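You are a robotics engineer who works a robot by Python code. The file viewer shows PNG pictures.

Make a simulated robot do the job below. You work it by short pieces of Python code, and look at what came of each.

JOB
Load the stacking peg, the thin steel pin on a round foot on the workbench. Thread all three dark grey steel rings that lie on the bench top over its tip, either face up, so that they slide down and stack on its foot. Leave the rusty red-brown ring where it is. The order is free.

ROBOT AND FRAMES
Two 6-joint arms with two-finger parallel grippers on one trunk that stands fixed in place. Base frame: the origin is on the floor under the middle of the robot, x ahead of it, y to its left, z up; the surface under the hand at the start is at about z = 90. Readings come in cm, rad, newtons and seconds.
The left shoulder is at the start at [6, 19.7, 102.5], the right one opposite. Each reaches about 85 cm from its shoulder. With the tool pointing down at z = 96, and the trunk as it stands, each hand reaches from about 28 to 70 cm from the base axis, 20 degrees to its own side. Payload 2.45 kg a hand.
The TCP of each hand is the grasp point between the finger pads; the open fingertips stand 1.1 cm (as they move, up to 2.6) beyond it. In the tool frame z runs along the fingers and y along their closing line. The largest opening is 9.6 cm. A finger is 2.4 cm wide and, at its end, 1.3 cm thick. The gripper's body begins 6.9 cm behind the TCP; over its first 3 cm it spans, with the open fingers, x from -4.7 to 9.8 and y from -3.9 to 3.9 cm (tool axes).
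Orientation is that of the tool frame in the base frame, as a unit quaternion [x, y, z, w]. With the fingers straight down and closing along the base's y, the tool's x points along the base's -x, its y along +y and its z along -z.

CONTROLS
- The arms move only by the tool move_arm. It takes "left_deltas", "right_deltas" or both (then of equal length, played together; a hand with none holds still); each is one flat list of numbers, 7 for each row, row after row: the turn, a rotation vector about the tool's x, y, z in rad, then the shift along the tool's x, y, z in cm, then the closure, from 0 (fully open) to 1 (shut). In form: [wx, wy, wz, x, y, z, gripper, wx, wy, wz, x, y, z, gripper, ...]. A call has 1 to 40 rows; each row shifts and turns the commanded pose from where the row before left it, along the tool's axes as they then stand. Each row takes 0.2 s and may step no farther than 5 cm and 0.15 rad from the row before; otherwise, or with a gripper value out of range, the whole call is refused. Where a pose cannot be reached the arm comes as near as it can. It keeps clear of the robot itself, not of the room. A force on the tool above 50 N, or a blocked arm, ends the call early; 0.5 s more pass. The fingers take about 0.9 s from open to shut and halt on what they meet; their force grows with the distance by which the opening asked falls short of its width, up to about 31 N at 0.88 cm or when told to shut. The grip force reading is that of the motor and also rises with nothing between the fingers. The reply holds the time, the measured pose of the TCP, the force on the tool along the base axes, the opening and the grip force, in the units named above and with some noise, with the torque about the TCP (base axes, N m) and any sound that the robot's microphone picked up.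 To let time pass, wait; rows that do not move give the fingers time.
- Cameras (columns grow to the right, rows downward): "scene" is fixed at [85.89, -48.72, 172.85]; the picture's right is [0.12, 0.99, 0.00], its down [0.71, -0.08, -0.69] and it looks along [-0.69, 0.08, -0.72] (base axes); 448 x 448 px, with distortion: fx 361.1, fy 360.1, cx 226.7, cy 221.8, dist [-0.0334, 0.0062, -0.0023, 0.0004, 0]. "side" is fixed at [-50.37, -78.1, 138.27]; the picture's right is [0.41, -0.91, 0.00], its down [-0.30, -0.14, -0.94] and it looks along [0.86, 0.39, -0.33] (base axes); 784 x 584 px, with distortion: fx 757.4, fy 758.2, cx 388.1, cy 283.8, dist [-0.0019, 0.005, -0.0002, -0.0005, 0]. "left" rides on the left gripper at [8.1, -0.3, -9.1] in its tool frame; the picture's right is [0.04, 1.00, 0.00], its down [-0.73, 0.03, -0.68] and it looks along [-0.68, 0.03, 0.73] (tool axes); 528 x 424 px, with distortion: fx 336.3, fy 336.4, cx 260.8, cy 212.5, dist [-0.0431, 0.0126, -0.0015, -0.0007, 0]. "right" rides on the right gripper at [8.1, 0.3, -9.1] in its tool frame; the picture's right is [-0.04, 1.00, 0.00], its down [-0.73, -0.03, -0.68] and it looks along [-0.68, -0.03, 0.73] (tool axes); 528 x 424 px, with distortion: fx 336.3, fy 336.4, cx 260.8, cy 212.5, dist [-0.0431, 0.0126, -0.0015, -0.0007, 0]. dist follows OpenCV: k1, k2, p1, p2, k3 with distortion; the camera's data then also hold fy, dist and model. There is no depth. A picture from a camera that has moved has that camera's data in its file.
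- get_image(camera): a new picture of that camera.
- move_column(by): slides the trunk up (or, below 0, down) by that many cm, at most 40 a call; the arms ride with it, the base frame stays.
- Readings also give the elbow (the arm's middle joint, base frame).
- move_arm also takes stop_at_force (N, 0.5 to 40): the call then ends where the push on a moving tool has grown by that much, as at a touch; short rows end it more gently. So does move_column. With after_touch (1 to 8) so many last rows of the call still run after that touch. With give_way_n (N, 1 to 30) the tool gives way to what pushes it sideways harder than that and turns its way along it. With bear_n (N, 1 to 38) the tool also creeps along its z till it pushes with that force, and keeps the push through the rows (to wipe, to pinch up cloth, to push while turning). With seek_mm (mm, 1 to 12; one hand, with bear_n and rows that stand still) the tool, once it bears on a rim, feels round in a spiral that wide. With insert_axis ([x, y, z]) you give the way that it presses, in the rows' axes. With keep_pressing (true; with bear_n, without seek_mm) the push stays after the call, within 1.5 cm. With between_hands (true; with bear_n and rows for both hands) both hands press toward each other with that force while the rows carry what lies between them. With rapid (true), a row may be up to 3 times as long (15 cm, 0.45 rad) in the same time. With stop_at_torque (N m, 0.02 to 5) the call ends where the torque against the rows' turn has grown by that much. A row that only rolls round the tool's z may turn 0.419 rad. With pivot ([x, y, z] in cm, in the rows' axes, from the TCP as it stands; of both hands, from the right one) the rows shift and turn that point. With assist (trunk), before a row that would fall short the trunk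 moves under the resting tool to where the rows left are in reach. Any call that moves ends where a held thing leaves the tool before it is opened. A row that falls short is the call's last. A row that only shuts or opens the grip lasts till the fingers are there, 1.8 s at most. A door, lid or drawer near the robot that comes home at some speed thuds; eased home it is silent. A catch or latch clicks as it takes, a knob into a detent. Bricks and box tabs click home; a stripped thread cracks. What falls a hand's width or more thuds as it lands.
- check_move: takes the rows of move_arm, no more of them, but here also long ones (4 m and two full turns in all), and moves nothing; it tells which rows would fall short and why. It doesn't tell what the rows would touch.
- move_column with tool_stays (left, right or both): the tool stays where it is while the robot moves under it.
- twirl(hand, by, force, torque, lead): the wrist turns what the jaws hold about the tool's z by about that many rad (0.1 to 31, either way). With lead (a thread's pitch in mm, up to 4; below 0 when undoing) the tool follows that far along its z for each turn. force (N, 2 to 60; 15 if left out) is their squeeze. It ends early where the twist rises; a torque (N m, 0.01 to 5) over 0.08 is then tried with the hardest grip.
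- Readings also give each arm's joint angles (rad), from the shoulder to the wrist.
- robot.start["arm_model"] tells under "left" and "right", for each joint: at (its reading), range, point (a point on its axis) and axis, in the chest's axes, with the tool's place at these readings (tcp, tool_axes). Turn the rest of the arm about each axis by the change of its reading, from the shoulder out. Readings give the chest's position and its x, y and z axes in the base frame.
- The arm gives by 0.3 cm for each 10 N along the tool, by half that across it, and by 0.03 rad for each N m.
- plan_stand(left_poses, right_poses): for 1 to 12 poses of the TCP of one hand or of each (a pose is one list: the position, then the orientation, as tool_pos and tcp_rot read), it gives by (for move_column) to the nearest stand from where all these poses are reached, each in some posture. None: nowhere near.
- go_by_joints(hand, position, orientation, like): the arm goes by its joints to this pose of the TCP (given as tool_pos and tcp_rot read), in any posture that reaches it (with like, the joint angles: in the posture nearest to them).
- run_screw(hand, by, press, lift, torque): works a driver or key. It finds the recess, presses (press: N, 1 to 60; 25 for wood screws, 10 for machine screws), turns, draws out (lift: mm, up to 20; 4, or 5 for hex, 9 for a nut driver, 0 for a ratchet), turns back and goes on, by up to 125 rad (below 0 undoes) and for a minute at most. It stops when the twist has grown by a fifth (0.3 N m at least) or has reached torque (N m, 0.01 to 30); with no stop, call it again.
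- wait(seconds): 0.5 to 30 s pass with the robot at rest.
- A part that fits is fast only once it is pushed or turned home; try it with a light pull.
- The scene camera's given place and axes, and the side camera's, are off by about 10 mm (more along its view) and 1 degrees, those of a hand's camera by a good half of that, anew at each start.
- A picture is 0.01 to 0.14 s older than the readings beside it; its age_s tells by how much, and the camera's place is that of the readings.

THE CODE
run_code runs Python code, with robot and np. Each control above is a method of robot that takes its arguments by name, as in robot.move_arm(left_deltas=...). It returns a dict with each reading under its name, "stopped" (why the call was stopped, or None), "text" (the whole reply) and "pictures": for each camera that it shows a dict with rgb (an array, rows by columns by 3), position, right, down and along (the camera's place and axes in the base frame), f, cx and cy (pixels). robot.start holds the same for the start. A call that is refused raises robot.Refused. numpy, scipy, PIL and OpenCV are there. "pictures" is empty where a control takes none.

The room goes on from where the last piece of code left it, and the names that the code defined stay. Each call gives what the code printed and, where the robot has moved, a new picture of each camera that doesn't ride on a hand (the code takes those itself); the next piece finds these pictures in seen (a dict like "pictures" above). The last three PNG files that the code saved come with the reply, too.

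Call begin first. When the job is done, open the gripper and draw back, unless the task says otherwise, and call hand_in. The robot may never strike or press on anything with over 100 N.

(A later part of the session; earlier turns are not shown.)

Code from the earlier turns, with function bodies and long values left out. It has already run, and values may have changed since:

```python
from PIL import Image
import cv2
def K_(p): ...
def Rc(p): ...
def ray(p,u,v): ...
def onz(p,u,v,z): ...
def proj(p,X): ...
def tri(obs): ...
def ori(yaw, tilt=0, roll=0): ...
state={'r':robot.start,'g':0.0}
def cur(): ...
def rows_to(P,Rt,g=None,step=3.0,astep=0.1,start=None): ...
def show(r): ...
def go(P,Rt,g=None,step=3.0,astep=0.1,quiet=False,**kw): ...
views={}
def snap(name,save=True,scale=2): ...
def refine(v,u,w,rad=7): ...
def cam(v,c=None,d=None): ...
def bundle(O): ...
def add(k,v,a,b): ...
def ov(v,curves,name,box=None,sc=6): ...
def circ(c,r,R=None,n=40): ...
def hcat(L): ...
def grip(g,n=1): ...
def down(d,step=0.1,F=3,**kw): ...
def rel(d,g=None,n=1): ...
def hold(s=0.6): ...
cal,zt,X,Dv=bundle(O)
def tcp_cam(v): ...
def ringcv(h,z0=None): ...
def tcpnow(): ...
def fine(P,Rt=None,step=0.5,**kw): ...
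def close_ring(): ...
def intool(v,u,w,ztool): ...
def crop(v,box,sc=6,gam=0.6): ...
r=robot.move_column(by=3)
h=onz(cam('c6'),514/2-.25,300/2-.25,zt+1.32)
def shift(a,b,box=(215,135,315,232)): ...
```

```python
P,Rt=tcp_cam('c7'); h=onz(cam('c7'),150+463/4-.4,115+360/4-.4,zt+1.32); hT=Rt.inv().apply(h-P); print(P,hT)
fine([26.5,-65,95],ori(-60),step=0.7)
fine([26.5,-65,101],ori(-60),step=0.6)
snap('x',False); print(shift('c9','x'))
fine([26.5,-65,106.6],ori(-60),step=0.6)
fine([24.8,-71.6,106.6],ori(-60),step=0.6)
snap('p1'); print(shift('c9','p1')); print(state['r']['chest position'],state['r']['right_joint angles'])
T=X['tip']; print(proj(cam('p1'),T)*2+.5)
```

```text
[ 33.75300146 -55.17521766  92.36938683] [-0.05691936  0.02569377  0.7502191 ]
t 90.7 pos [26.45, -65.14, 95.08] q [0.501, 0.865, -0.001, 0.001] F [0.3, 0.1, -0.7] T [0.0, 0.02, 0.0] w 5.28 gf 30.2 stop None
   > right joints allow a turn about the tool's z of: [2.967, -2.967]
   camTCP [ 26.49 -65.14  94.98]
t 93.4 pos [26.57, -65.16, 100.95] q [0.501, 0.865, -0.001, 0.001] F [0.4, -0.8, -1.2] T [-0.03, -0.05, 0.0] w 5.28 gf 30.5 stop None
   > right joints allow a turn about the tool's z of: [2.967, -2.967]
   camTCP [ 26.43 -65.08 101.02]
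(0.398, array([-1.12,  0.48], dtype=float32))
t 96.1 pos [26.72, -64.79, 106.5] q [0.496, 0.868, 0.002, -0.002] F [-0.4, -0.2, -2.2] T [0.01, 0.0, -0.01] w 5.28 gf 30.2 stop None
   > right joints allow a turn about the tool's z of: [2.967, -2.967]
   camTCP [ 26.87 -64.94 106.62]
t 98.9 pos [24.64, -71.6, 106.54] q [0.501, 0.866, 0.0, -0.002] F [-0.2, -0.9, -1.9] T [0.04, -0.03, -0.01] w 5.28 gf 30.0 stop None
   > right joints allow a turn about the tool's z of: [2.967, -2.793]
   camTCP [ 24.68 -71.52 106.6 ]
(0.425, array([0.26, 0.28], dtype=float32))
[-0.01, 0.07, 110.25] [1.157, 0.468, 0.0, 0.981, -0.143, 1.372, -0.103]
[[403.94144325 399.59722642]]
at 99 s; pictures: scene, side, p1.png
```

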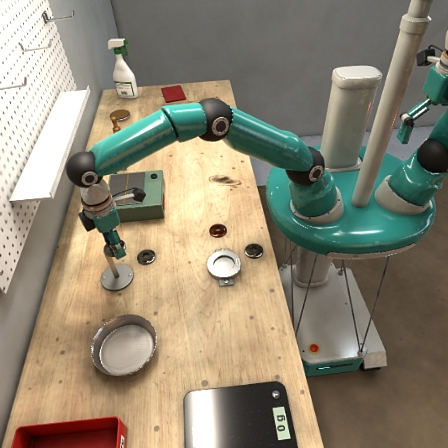

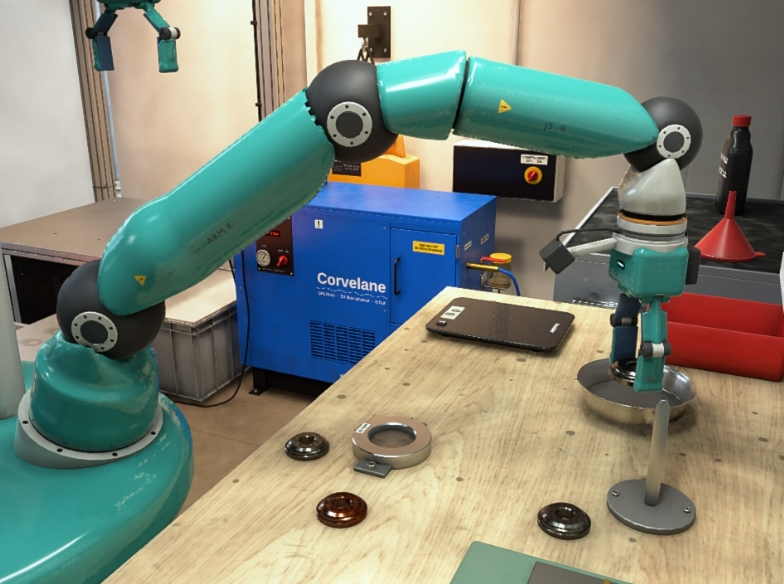

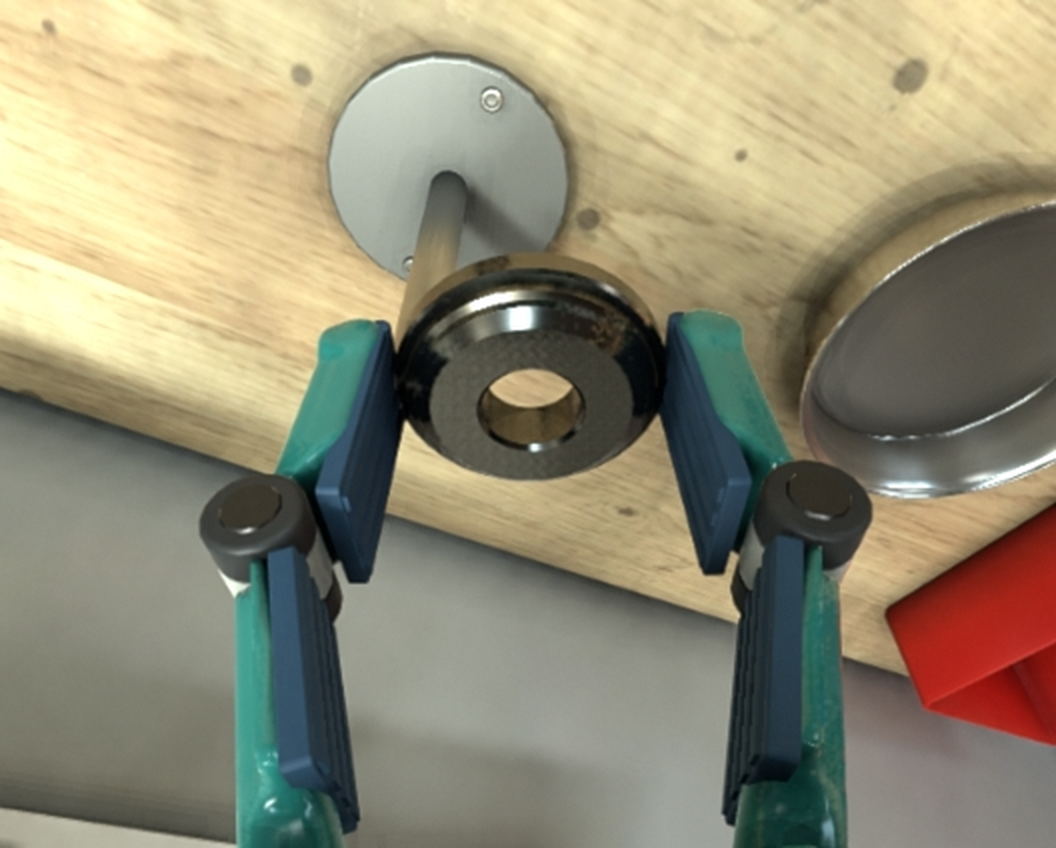

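```python
def pincv(T):
    return [circ([T[0],T[1],z],.66,n=24) for z in (zt+.6,96,99,T[2]-1.1)]+[circ(T,.25,n=12),circ([T[0],T[1],zt+.6],4.42)]
def target(T,z,R=ori(-60)):
    o=R.apply([hT[0],hT[1],0]); return [T[0]-o[0],T[1]-o[1],z]
fine(target(T,106.4),ori(-60),step=0.5)
snap('p2'); print(tcp_cam('p2')[0],target(T,106.4))
ov('p2',pincv(T),'o.png',box=(170,0,350,250),sc=4);
```

```text
t 101.5 pos [22.74, -74.87, 106.42] q [0.501, 0.866, -0.001, -0.001] F [-0.4, -0.9, -2.0] T [0.03, -0.03, -0.01] w 5.28 gf 29.9 stop None
   > right joints allow a turn about the tool's z of: [3.142, -2.793]
   camTCP [ 22.93 -74.85 106.34]
[ 22.91957839 -74.85585842 106.31666676] [np.float64(22.972254942606344), np.float64(-74.68151623159778), 106.4]
at 102 s; pictures: scene, side, p2.png, o.png
```

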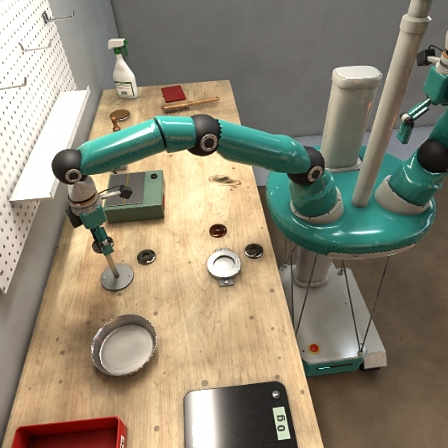

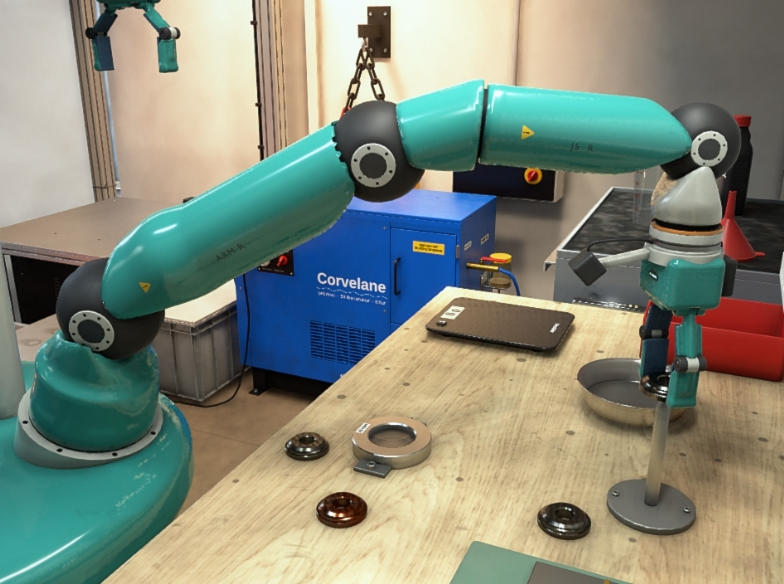

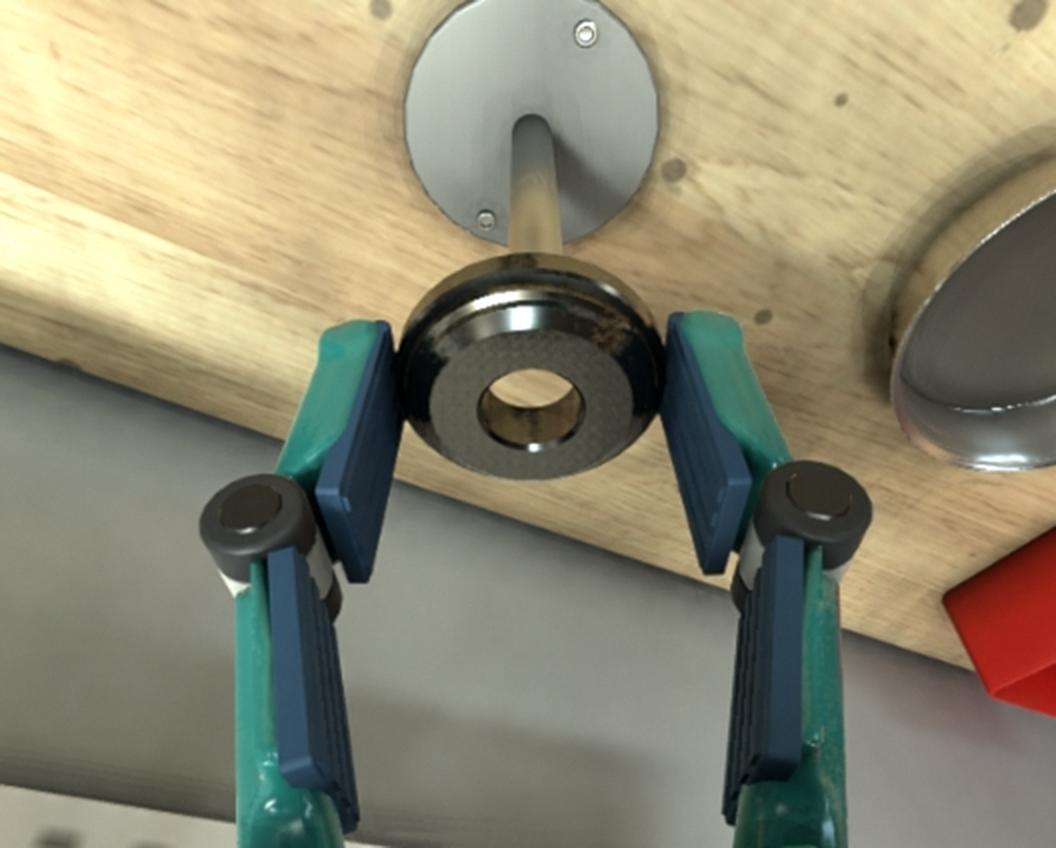

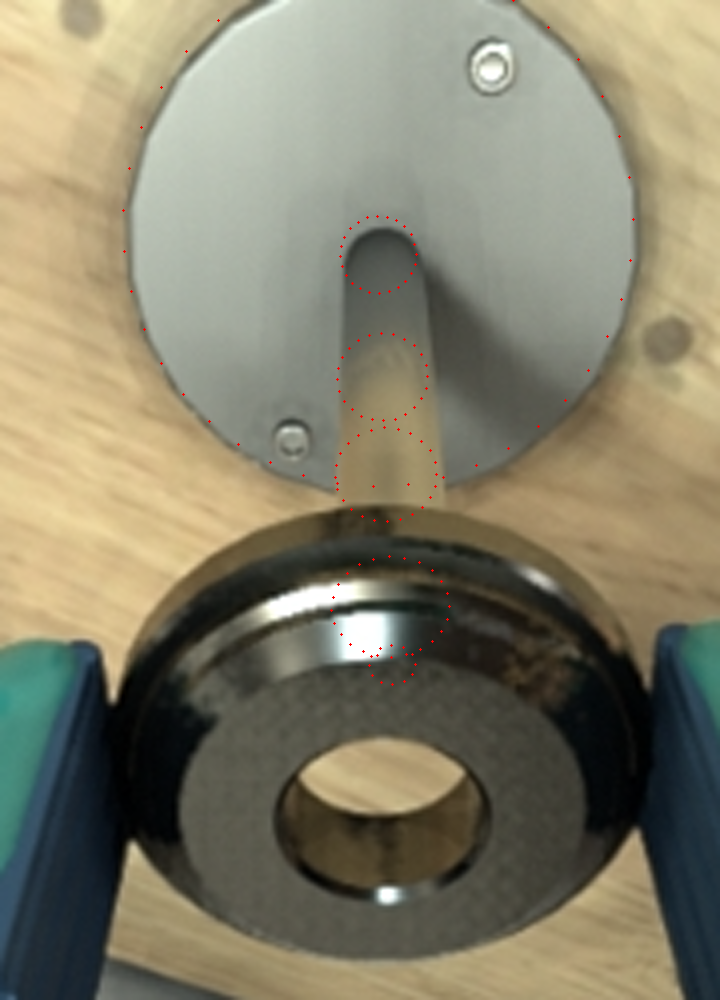

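```python
T2=T+np.array([0.1,-0.04,0])
fine(target(T2,105.8),step=0.2,stop_at_force=2.5)
fine(target(T2,104.5),step=0.12,stop_at_force=2.5)
hold()
snap('p3'); print(tcp_cam('p3')[0],target(T2,104.5))
ov('p3',pincv(T2),'o.png',box=(170,0,350,250),sc=4);
```

```text
t 102.9 pos [22.98, -74.72, 105.96] q [0.501, 0.866, -0.001, -0.002] F [0.1, -0.3, -2.4] T [-0.02, -0.03, -0.01] w 5.28 gf 30.5 stop None
   > right joints allow a turn about the tool's z of: [3.142, -2.793]
   camTCP [ 23.13 -74.61 105.76]
t 105.4 pos [23.09, -74.92, 104.71] q [0.501, 0.866, -0.001, -0.001] F [-0.3, -0.4, -1.1] T [-0.01, -0.03, 0.02] w 5.28 gf 30.2 stop None
   > right joints allow a turn about the tool's z of: [3.142, -2.793]
   camTCP [ 23.12 -74.71 104.74]
t 106.0 pos [23.07, -74.84, 104.67] q [0.501, 0.866, -0.001, -0.001] F [-0.3, 0.0, -2.0] T [0.0, 0.01, -0.01] w 5.28 gf 30.3 stop None
[ 23.05497993 -74.87610991 104.66289509] [np.float64(23.072254942606346), np.float64(-74.72151623159779), 104.5]
at 107 s; pictures: scene, side, p3.png, o.png
```

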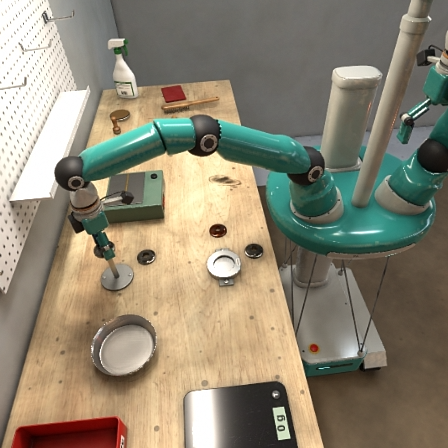

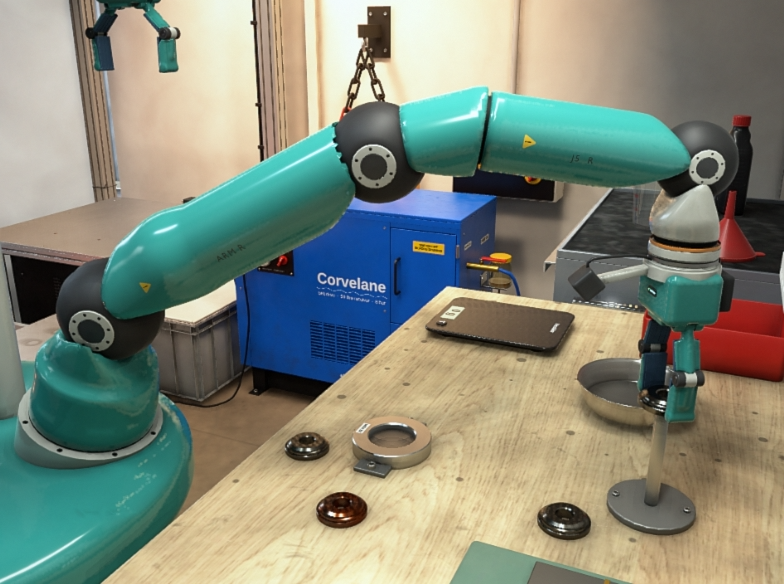

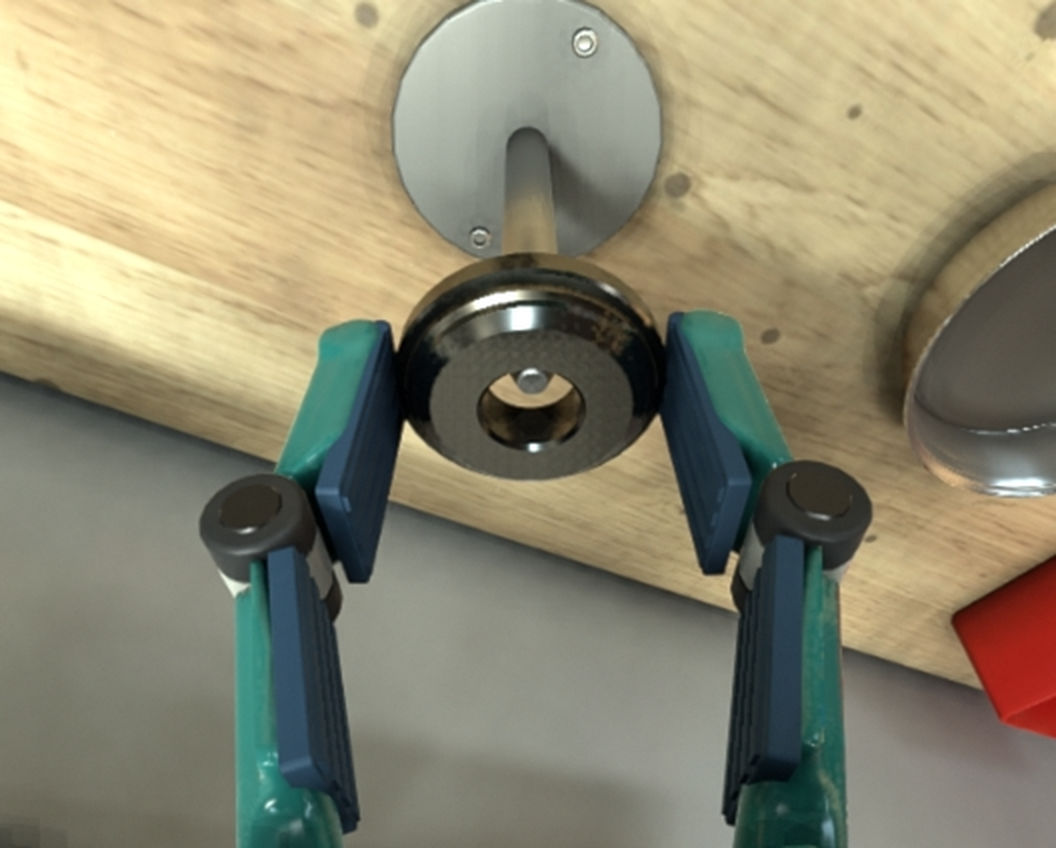

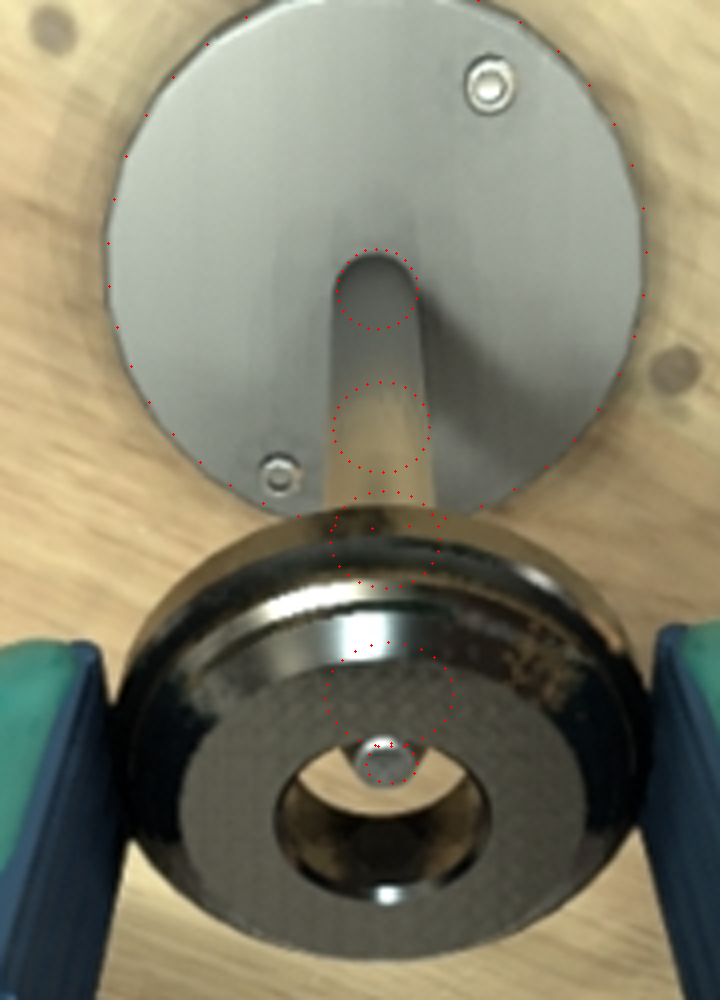

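```python
rel([0,0.08,-0.3])
down(1.8,0.12,3)
snap('p4'); print(tcp_cam('p4')[0]); print(intool('p4',265.5,205,hT[2]))
```

```text
t 107.0 pos [23.09, -74.73, 104.39] q [0.501, 0.866, 0.0, -0.002] F [0.6, 1.2, -0.8] T [0.03, -0.02, 0.01] w 5.28 gf 30.2 stop None
   > right joints allow a turn about the tool's z of: [3.142, -2.793]
t 110.2 pos [22.98, -74.74, 102.59] q [0.501, 0.866, -0.001, -0.002] F [0.0, -1.0, -1.1] T [0.0, 0.01, 0.0] w 5.28 gf 30.6 stop None
   > right joints allow a turn about the tool's z of: [3.142, -2.793]
[ 23.05832154 -74.72484696 102.6870891 ]
[-0.07738125  0.03086465  0.7502191 ]
at 111 s; pictures: scene, side, p4.png
```

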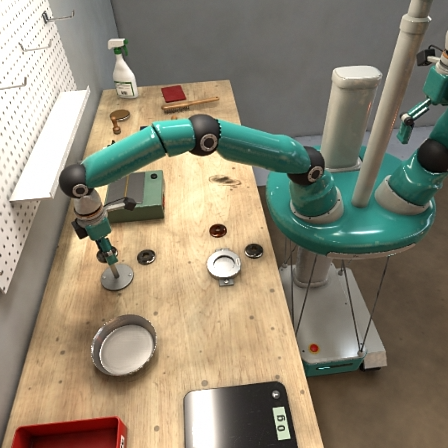

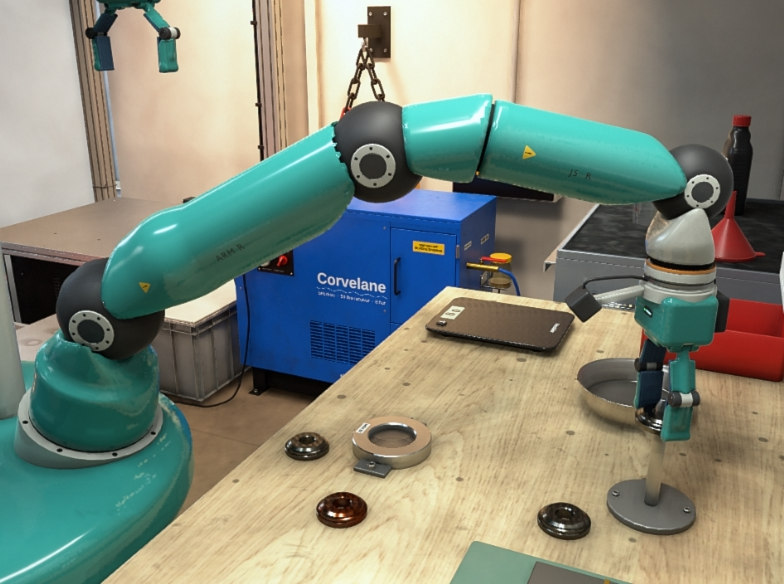

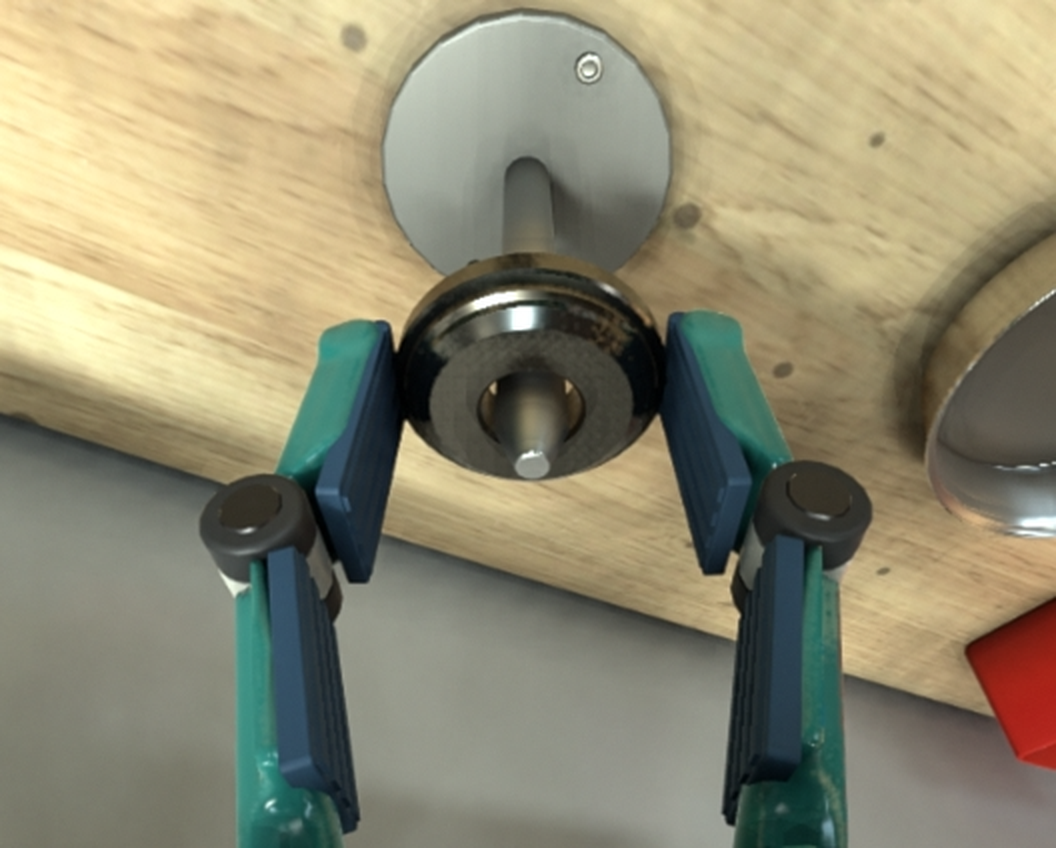

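```python
down(3.6,0.2,3)
down(1.56,0.12,3)
snap('p5'); print(tcp_cam('p5')[0])
```

```text
t 114.5 pos [23.05, -74.73, 99.76] q [0.501, 0.866, -0.001, -0.001] F [-0.1, 1.9, -1.2] T [0.03, 0.04, -0.01] w 5.28 gf 30.5 stop stopped in row 16 (right hand): the force on the tool changed by as much as was asked; the commanded pose now lies on the row's line, as far along as the tool got
   > right joints allow a turn about the tool's z of: [3.142, -2.793]
   > stopped in row 16 (right hand): the force on the tool changed by as much as was asked; the commanded pose now lies on the row's line, as far along as the tool got
t 117.6 pos [23.03, -74.78, 98.3] q [0.501, 0.866, -0.001, -0.001] F [-0.4, 1.2, -0.8] T [0.04, 0.02, 0.04] w 5.28 gf 30.3 stop stopped in row 13 (right hand): the force on the tool changed by as much as was asked; the commanded pose now lies on the row's line, as far along as the tool got
   > right joints allow a turn about the tool's z of: [3.142, -2.793]
   > stopped in row 13 (right hand): the force on the tool changed by as much as was asked; the commanded pose now lies on the row's line, as far along as the tool got
[ 23.12994694 -74.86325676  98.29653417]
at 118 s; pictures: scene, side, p5.png
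```

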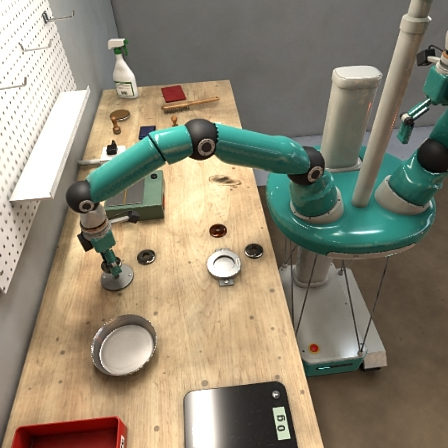

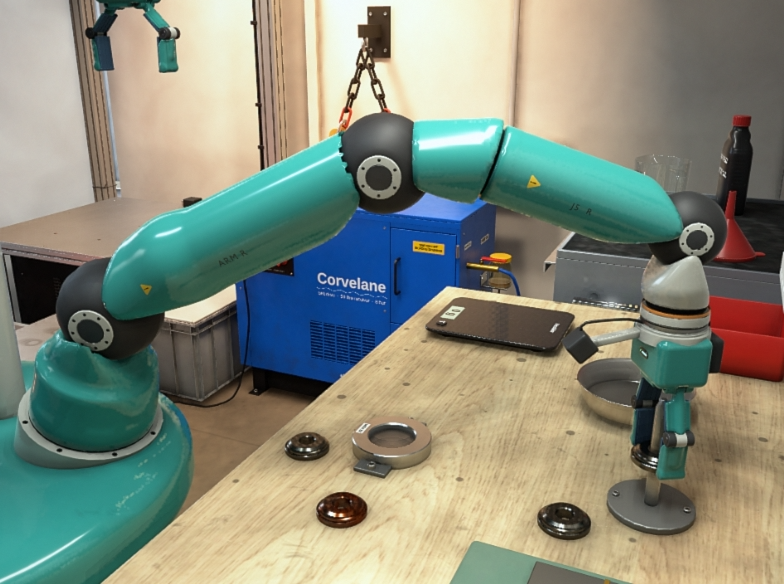

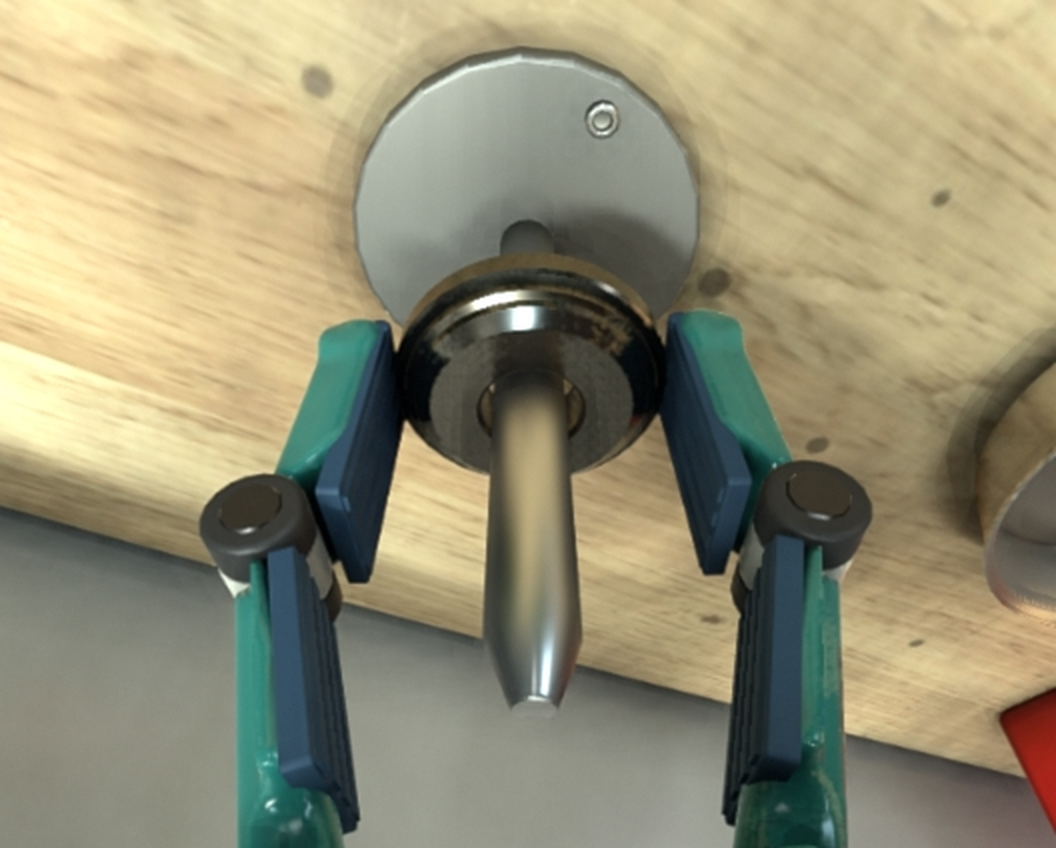

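```python
rel([-0.06,0.13,-0.1])
down(0.9,0.1,3)
print(tcpnow()[0])
rows=[]
for g in (0.48,0.42,0.36,0.3,0.25,0.25): rows+=[0,0,0,0,0,0,g]
state['g']=0.25; r=robot.move_arm(right_deltas=rows); state['r']=r; show(r)
hold(1.0)
snap('p6')
```

```text
t 118.9 pos [22.91, -74.67, 98.05] q [0.501, 0.866, -0.001, -0.001] F [-0.1, 0.3, -1.2] T [0.04, -0.03, -0.01] w 5.28 gf 30.2 stop None
   > right joints allow a turn about the tool's z of: [3.142, -2.793]
t 121.0 pos [22.81, -74.65, 97.32] q [0.501, 0.866, -0.001, -0.001] F [0.2, 0.4, -2.1] T [-0.04, 0.0, 0.02] w 5.28 gf 30.1 stop None
   > right joints allow a turn about the tool's z of: [3.142, -2.793]
[ 22.92465491 -74.67344131  97.1447733 ]
t 122.8 pos [22.84, -74.66, 97.37] q [0.501, 0.865, 0.001, 0.002] F [-0.4, -0.8, -0.2] T [0.03, -0.01, 0.01] w 7.21 gf 0.0 stop None
   > right joints allow a turn about the tool's z of: [3.142, -2.793]
t 123.8 pos [22.84, -74.66, 97.37] q [0.501, 0.865, 0.001, 0.002] F [0.0, 1.2, 0.2] T [0.01, 0.0, -0.03] w 7.21 gf 0.1 stop None
at 124 s; pictures: scene, side, p6.png
```

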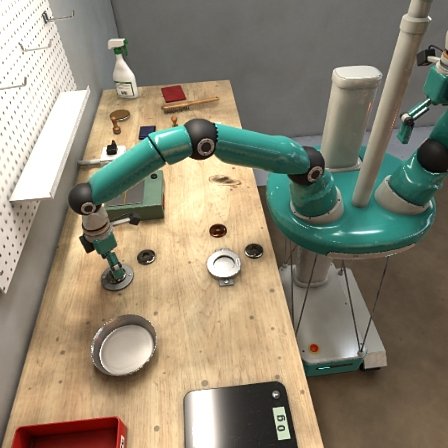

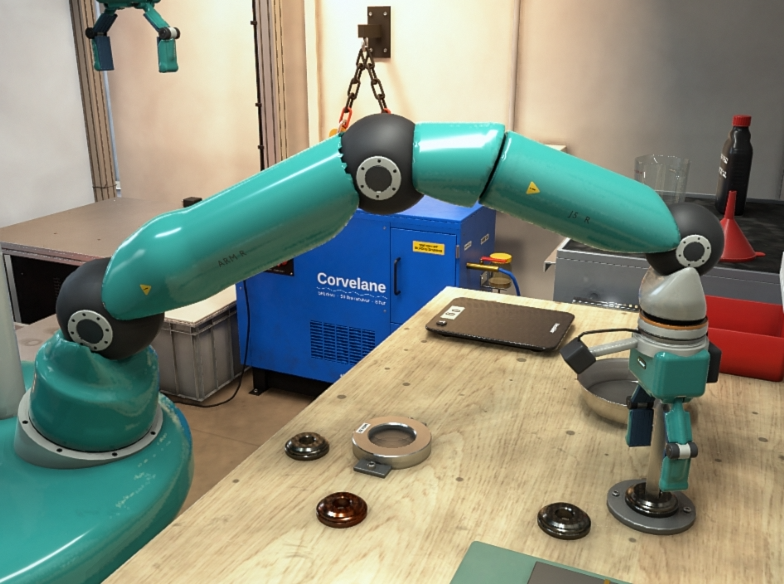

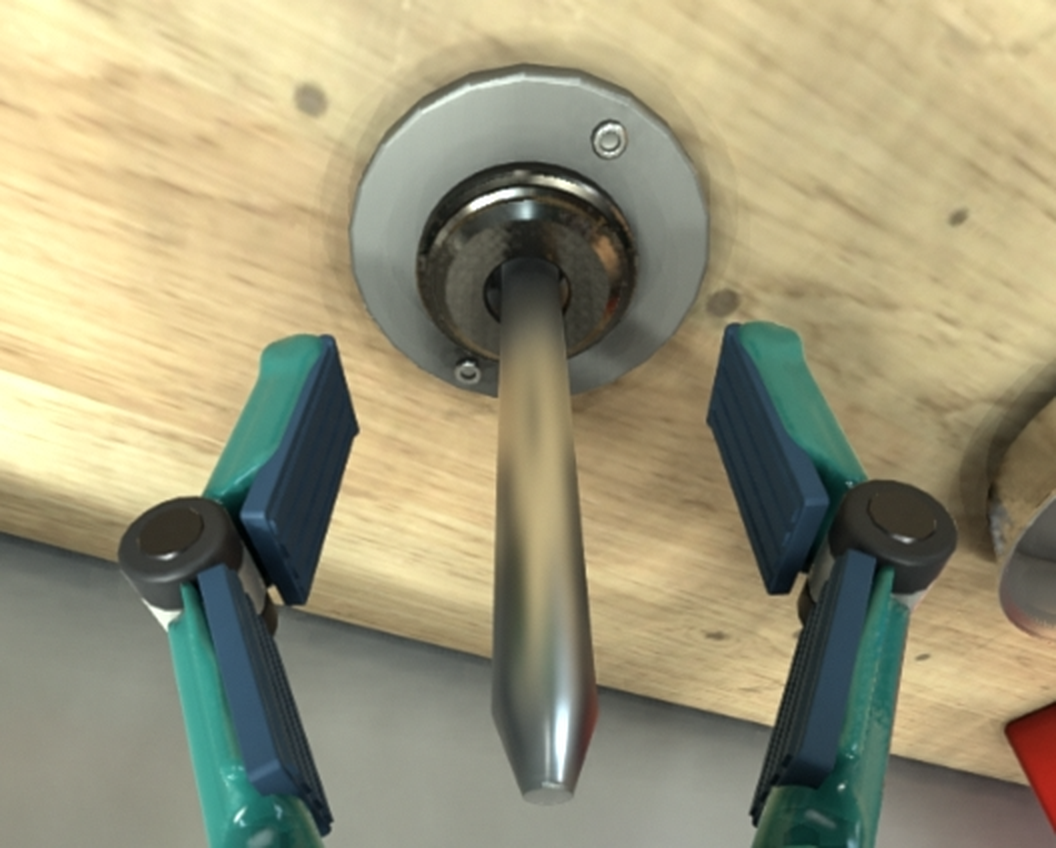

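```python
rel([0,0,8.7],n=6)
hA=X['hA']
go([hA[0],hA[1],104],ori(-60),step=1.5)
fine([hA[0],hA[1],96],ori(-60),step=1.0,stop_at_force=5)
snap('a1'); print(tcp_cam('a1')[0])
ov('a1',ringcv(hA),'o.png');
```

```text
t 126.0 pos [23.09, -74.61, 105.99] q [0.501, 0.865, 0.0, 0.003] F [0.5, -1.0, 0.3] T [0.0, -0.01, -0.01] w 7.21 gf 0.0 stop None
   > right joints allow a turn about the tool's z of: [3.142, -2.793]
t 127.9 pos [16.71, -66.89, 104.1] q [0.501, 0.866, -0.003, 0.001] F [-0.2, 0.6, -0.4] T [0.02, 0.03, -0.03] w 7.21 gf 0.1 stop None
   > right joints allow a turn about the tool's z of: [3.142, -2.793]
t 131.5 pos [16.68, -66.95, 96.14] q [0.498, 0.867, -0.001, -0.001] F [0.8, -0.4, 0.7] T [0.0, 0.01, 0.0] w 7.21 gf 0.1 stop None
   > right joints allow a turn about the tool's z of: [3.142, -2.793]
   camTCP [ 16.77 -67.03  96.05]
[ 16.78813506 -67.03697378  96.05400868]
at 132 s; pictures: scene, side, a1.png, o.png
```

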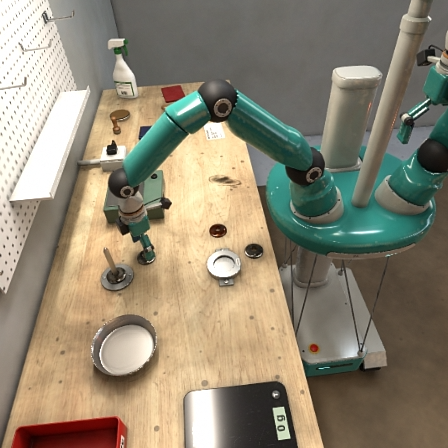

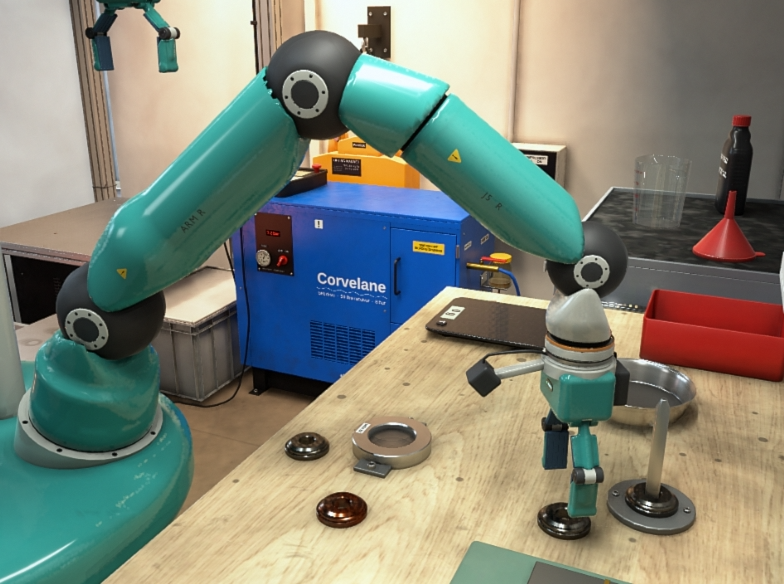

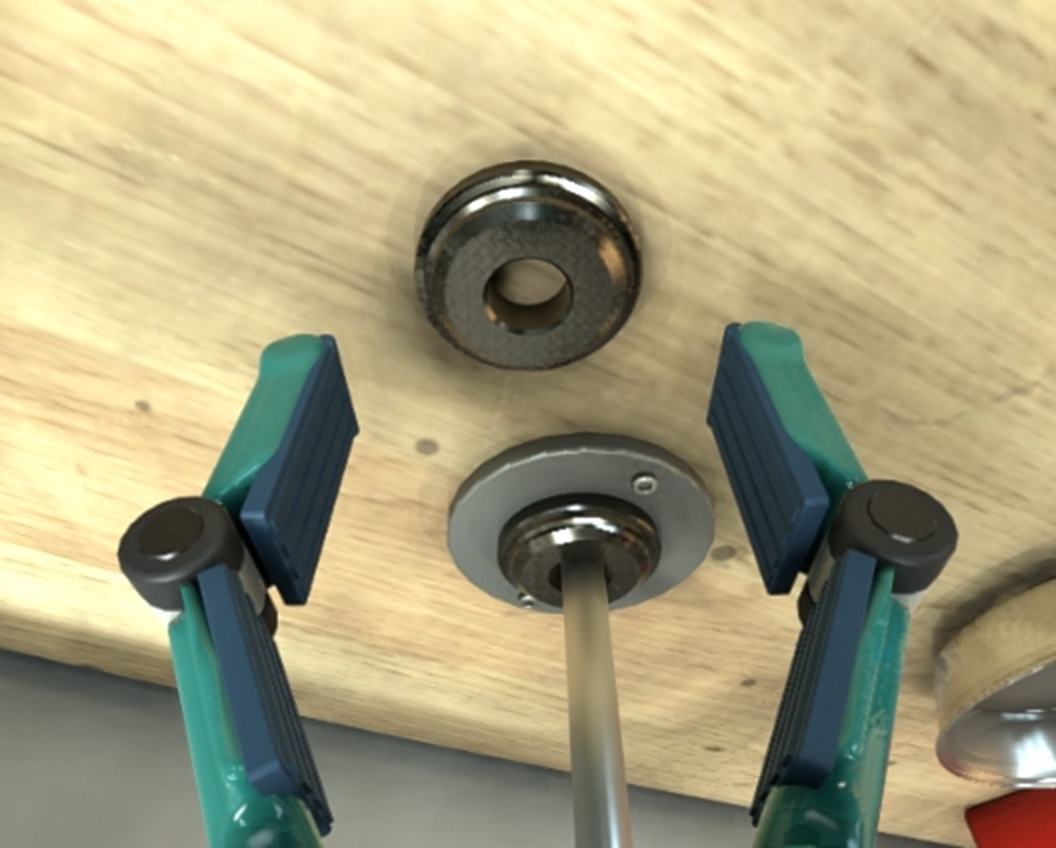

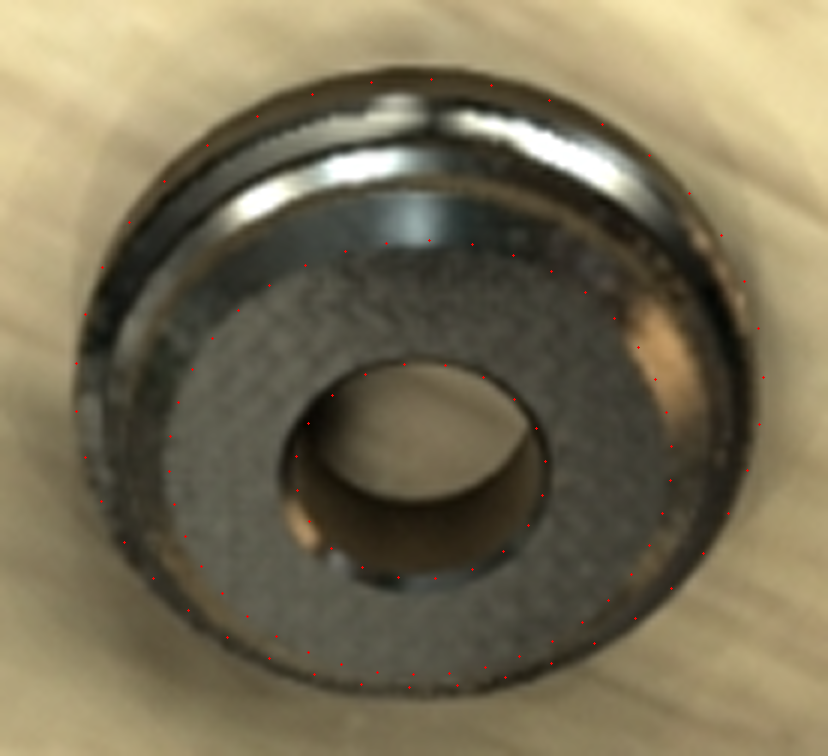

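```python
h=onz(cam('a1'),528/2-.25,296/2-.25,zt+1.32); print(h)
def pick(h,R,tag):
    fine([h[0],h[1],93.0],R,stop_at_force=5)
    fine([h[0],h[1],92.2],step=0.15,stop_at_force=3)
    close_ring(); r=hold(0.8); snap(tag+'g',False)
    return r
r=pick(h,ori(-60),'a')
Image.fromarray(np.vstack([crop(v,(150,115,385,245),4) for v in('c7','ag')])).save('o.png')
```

```text
[ 16.73563864 -66.92863791  91.61933542]
t 134.0 pos [16.56, -66.86, 93.04] q [0.5, 0.866, 0.001, 0.001] F [-0.3, -0.6, 0.9] T [0.01, 0.05, 0.0] w 7.21 gf 0.2 stop None
   > right joints allow a turn about the tool's z of: [3.142, -2.793]
   camTCP [ 16.74 -66.87  92.98]
t 135.6 pos [16.62, -66.94, 92.17] q [0.5, 0.866, 0.001, 0.001] F [0.8, 0.8, 0.5] T [0.01, 0.0, 0.0] w 7.21 gf 0.0 stop None
   > right joints allow a turn about the tool's z of: [3.142, -2.793]
   camTCP [ 16.55 -66.91  92.2 ]
t 137.6 pos [16.58, -67.11, 92.38] q [0.5, 0.866, 0.0, 0.001] F [-0.4, 0.6, 3.4] T [0.04, -0.04, 0.0] w 5.36 gf 30.0 stop None
   > right joints allow a turn about the tool's z of: [3.142, -2.793]
t 138.4 pos [16.58, -67.11, 92.38] q [0.5, 0.866, 0.0, 0.001] F [0.2, 1.5, 3.4] T [0.08, -0.01, 0.04] w 5.36 gf 30.2 stop None
at 139 s; pictures: scene, side, o.png
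```

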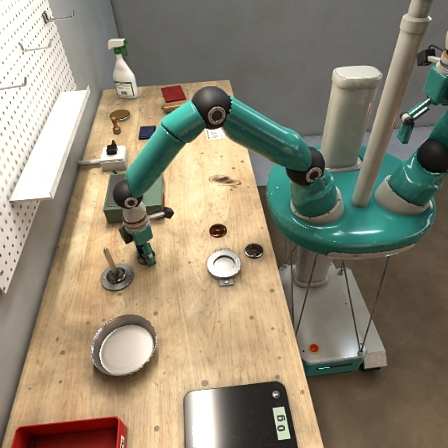

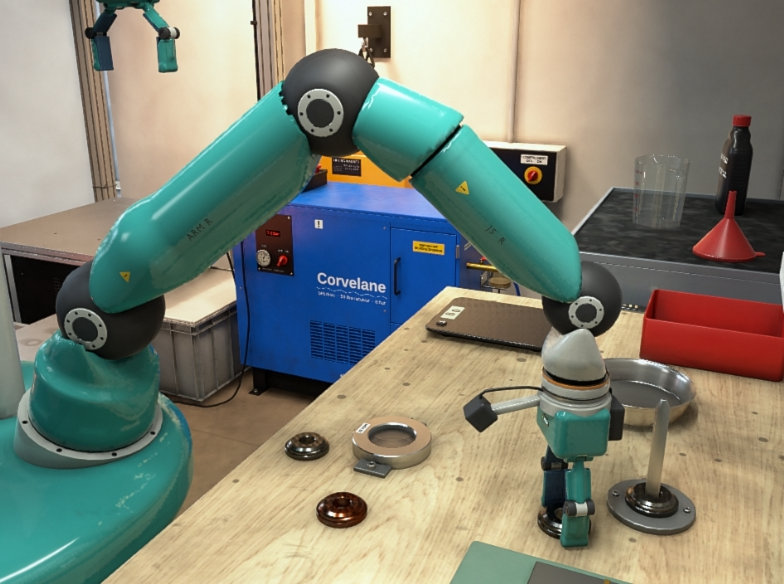

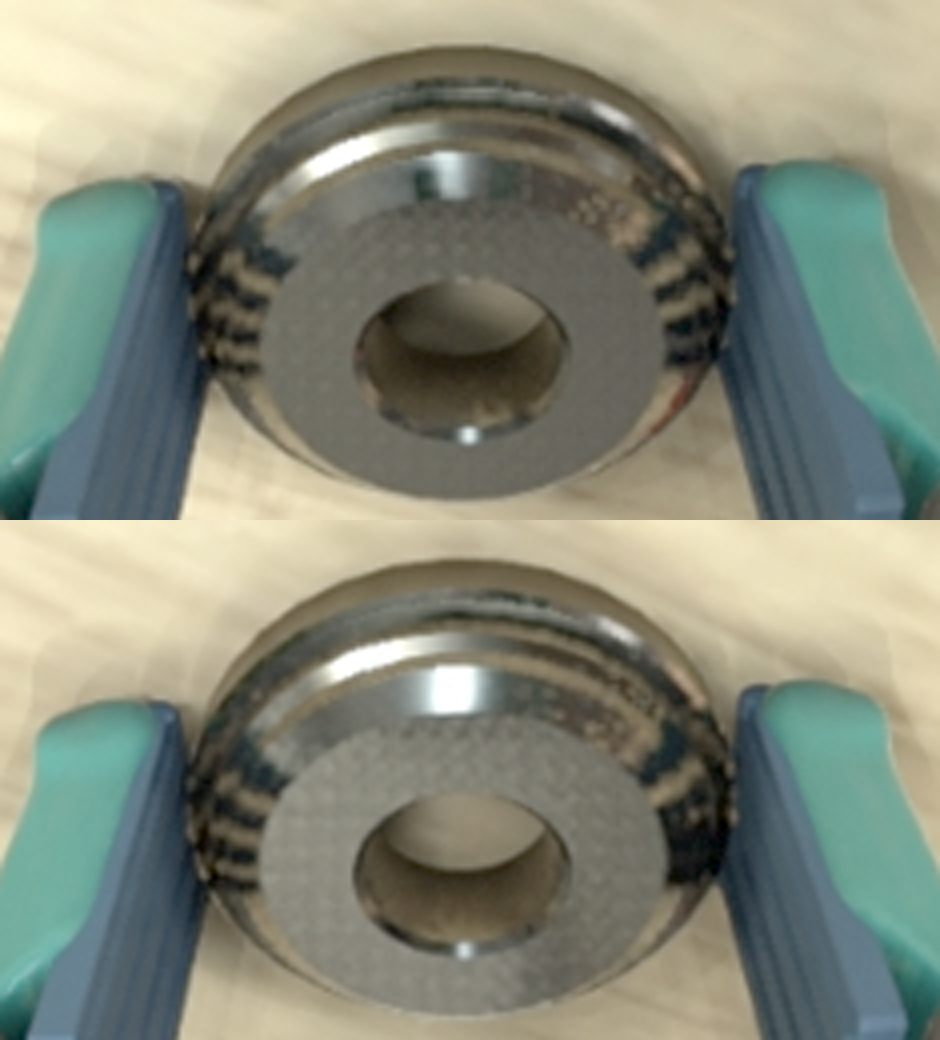

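```python
P,Rt=tcp_cam('ag'); h=onz(cam('ag'),150+463/4-.4,115+(875-520)/4-.4,zt+1.32); hT=Rt.inv().apply(h-P); print(P,hT)
def test(tag):
    rel([0,0,1.0],n=5); hold(2); snap(tag+'l',False); print(shift(tag+'g',tag+'l'))
    rel([0,0,1.2]); snap('x',False); print(shift(tag+'l','x'))
    rel([0,0,-1.2]); snap('x',False); print(shift(tag+'l','x'))
    Image.fromarray(np.vstack([crop(v,(150,115,385,245),4) for v in(tag+'g','x')])).save('o.png')
test('a')
```

```text
[ 16.59772611 -66.85242859  92.4256679 ] [-0.04384008  0.02688749  0.80643227]
t 140.3 pos [16.62, -67.08, 93.22] q [0.5, 0.866, 0.0, 0.001] F [0.9, -0.1, -1.6] T [-0.01, -0.02, 0.01] w 5.36 gf 30.3 stop None
   > right joints allow a turn about the tool's z of: [3.142, -2.793]
t 142.3 pos [16.61, -67.06, 93.19] q [0.5, 0.866, 0.0, 0.0] F [0.2, 0.4, -1.7] T [-0.02, 0.01, -0.02] w 5.36 gf 30.3 stop None
(0.954, array([ 0.15, -0.09], dtype=float32))
t 143.5 pos [16.41, -67.09, 94.24] q [0.5, 0.866, 0.0, 0.001] F [-0.7, 0.4, -2.3] T [0.02, 0.0, -0.02] w 5.36 gf 30.1 stop None
   > right joints allow a turn about the tool's z of: [3.142, -2.793]
(0.984, array([ 0.04, -0.06], dtype=float32))
t 144.7 pos [16.46, -67.07, 93.12] q [0.5, 0.866, 0.0, 0.001] F [0.9, 0.1, -1.4] T [0.0, 0.0, 0.03] w 5.36 gf 30.2 stop None
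   > right joints allow a turn about the tool's z of: [3.142, -2.793]
(0.999, array([0.01, 0.01], dtype=float32))
at 145 s; pictures: scene, side, o.png
```

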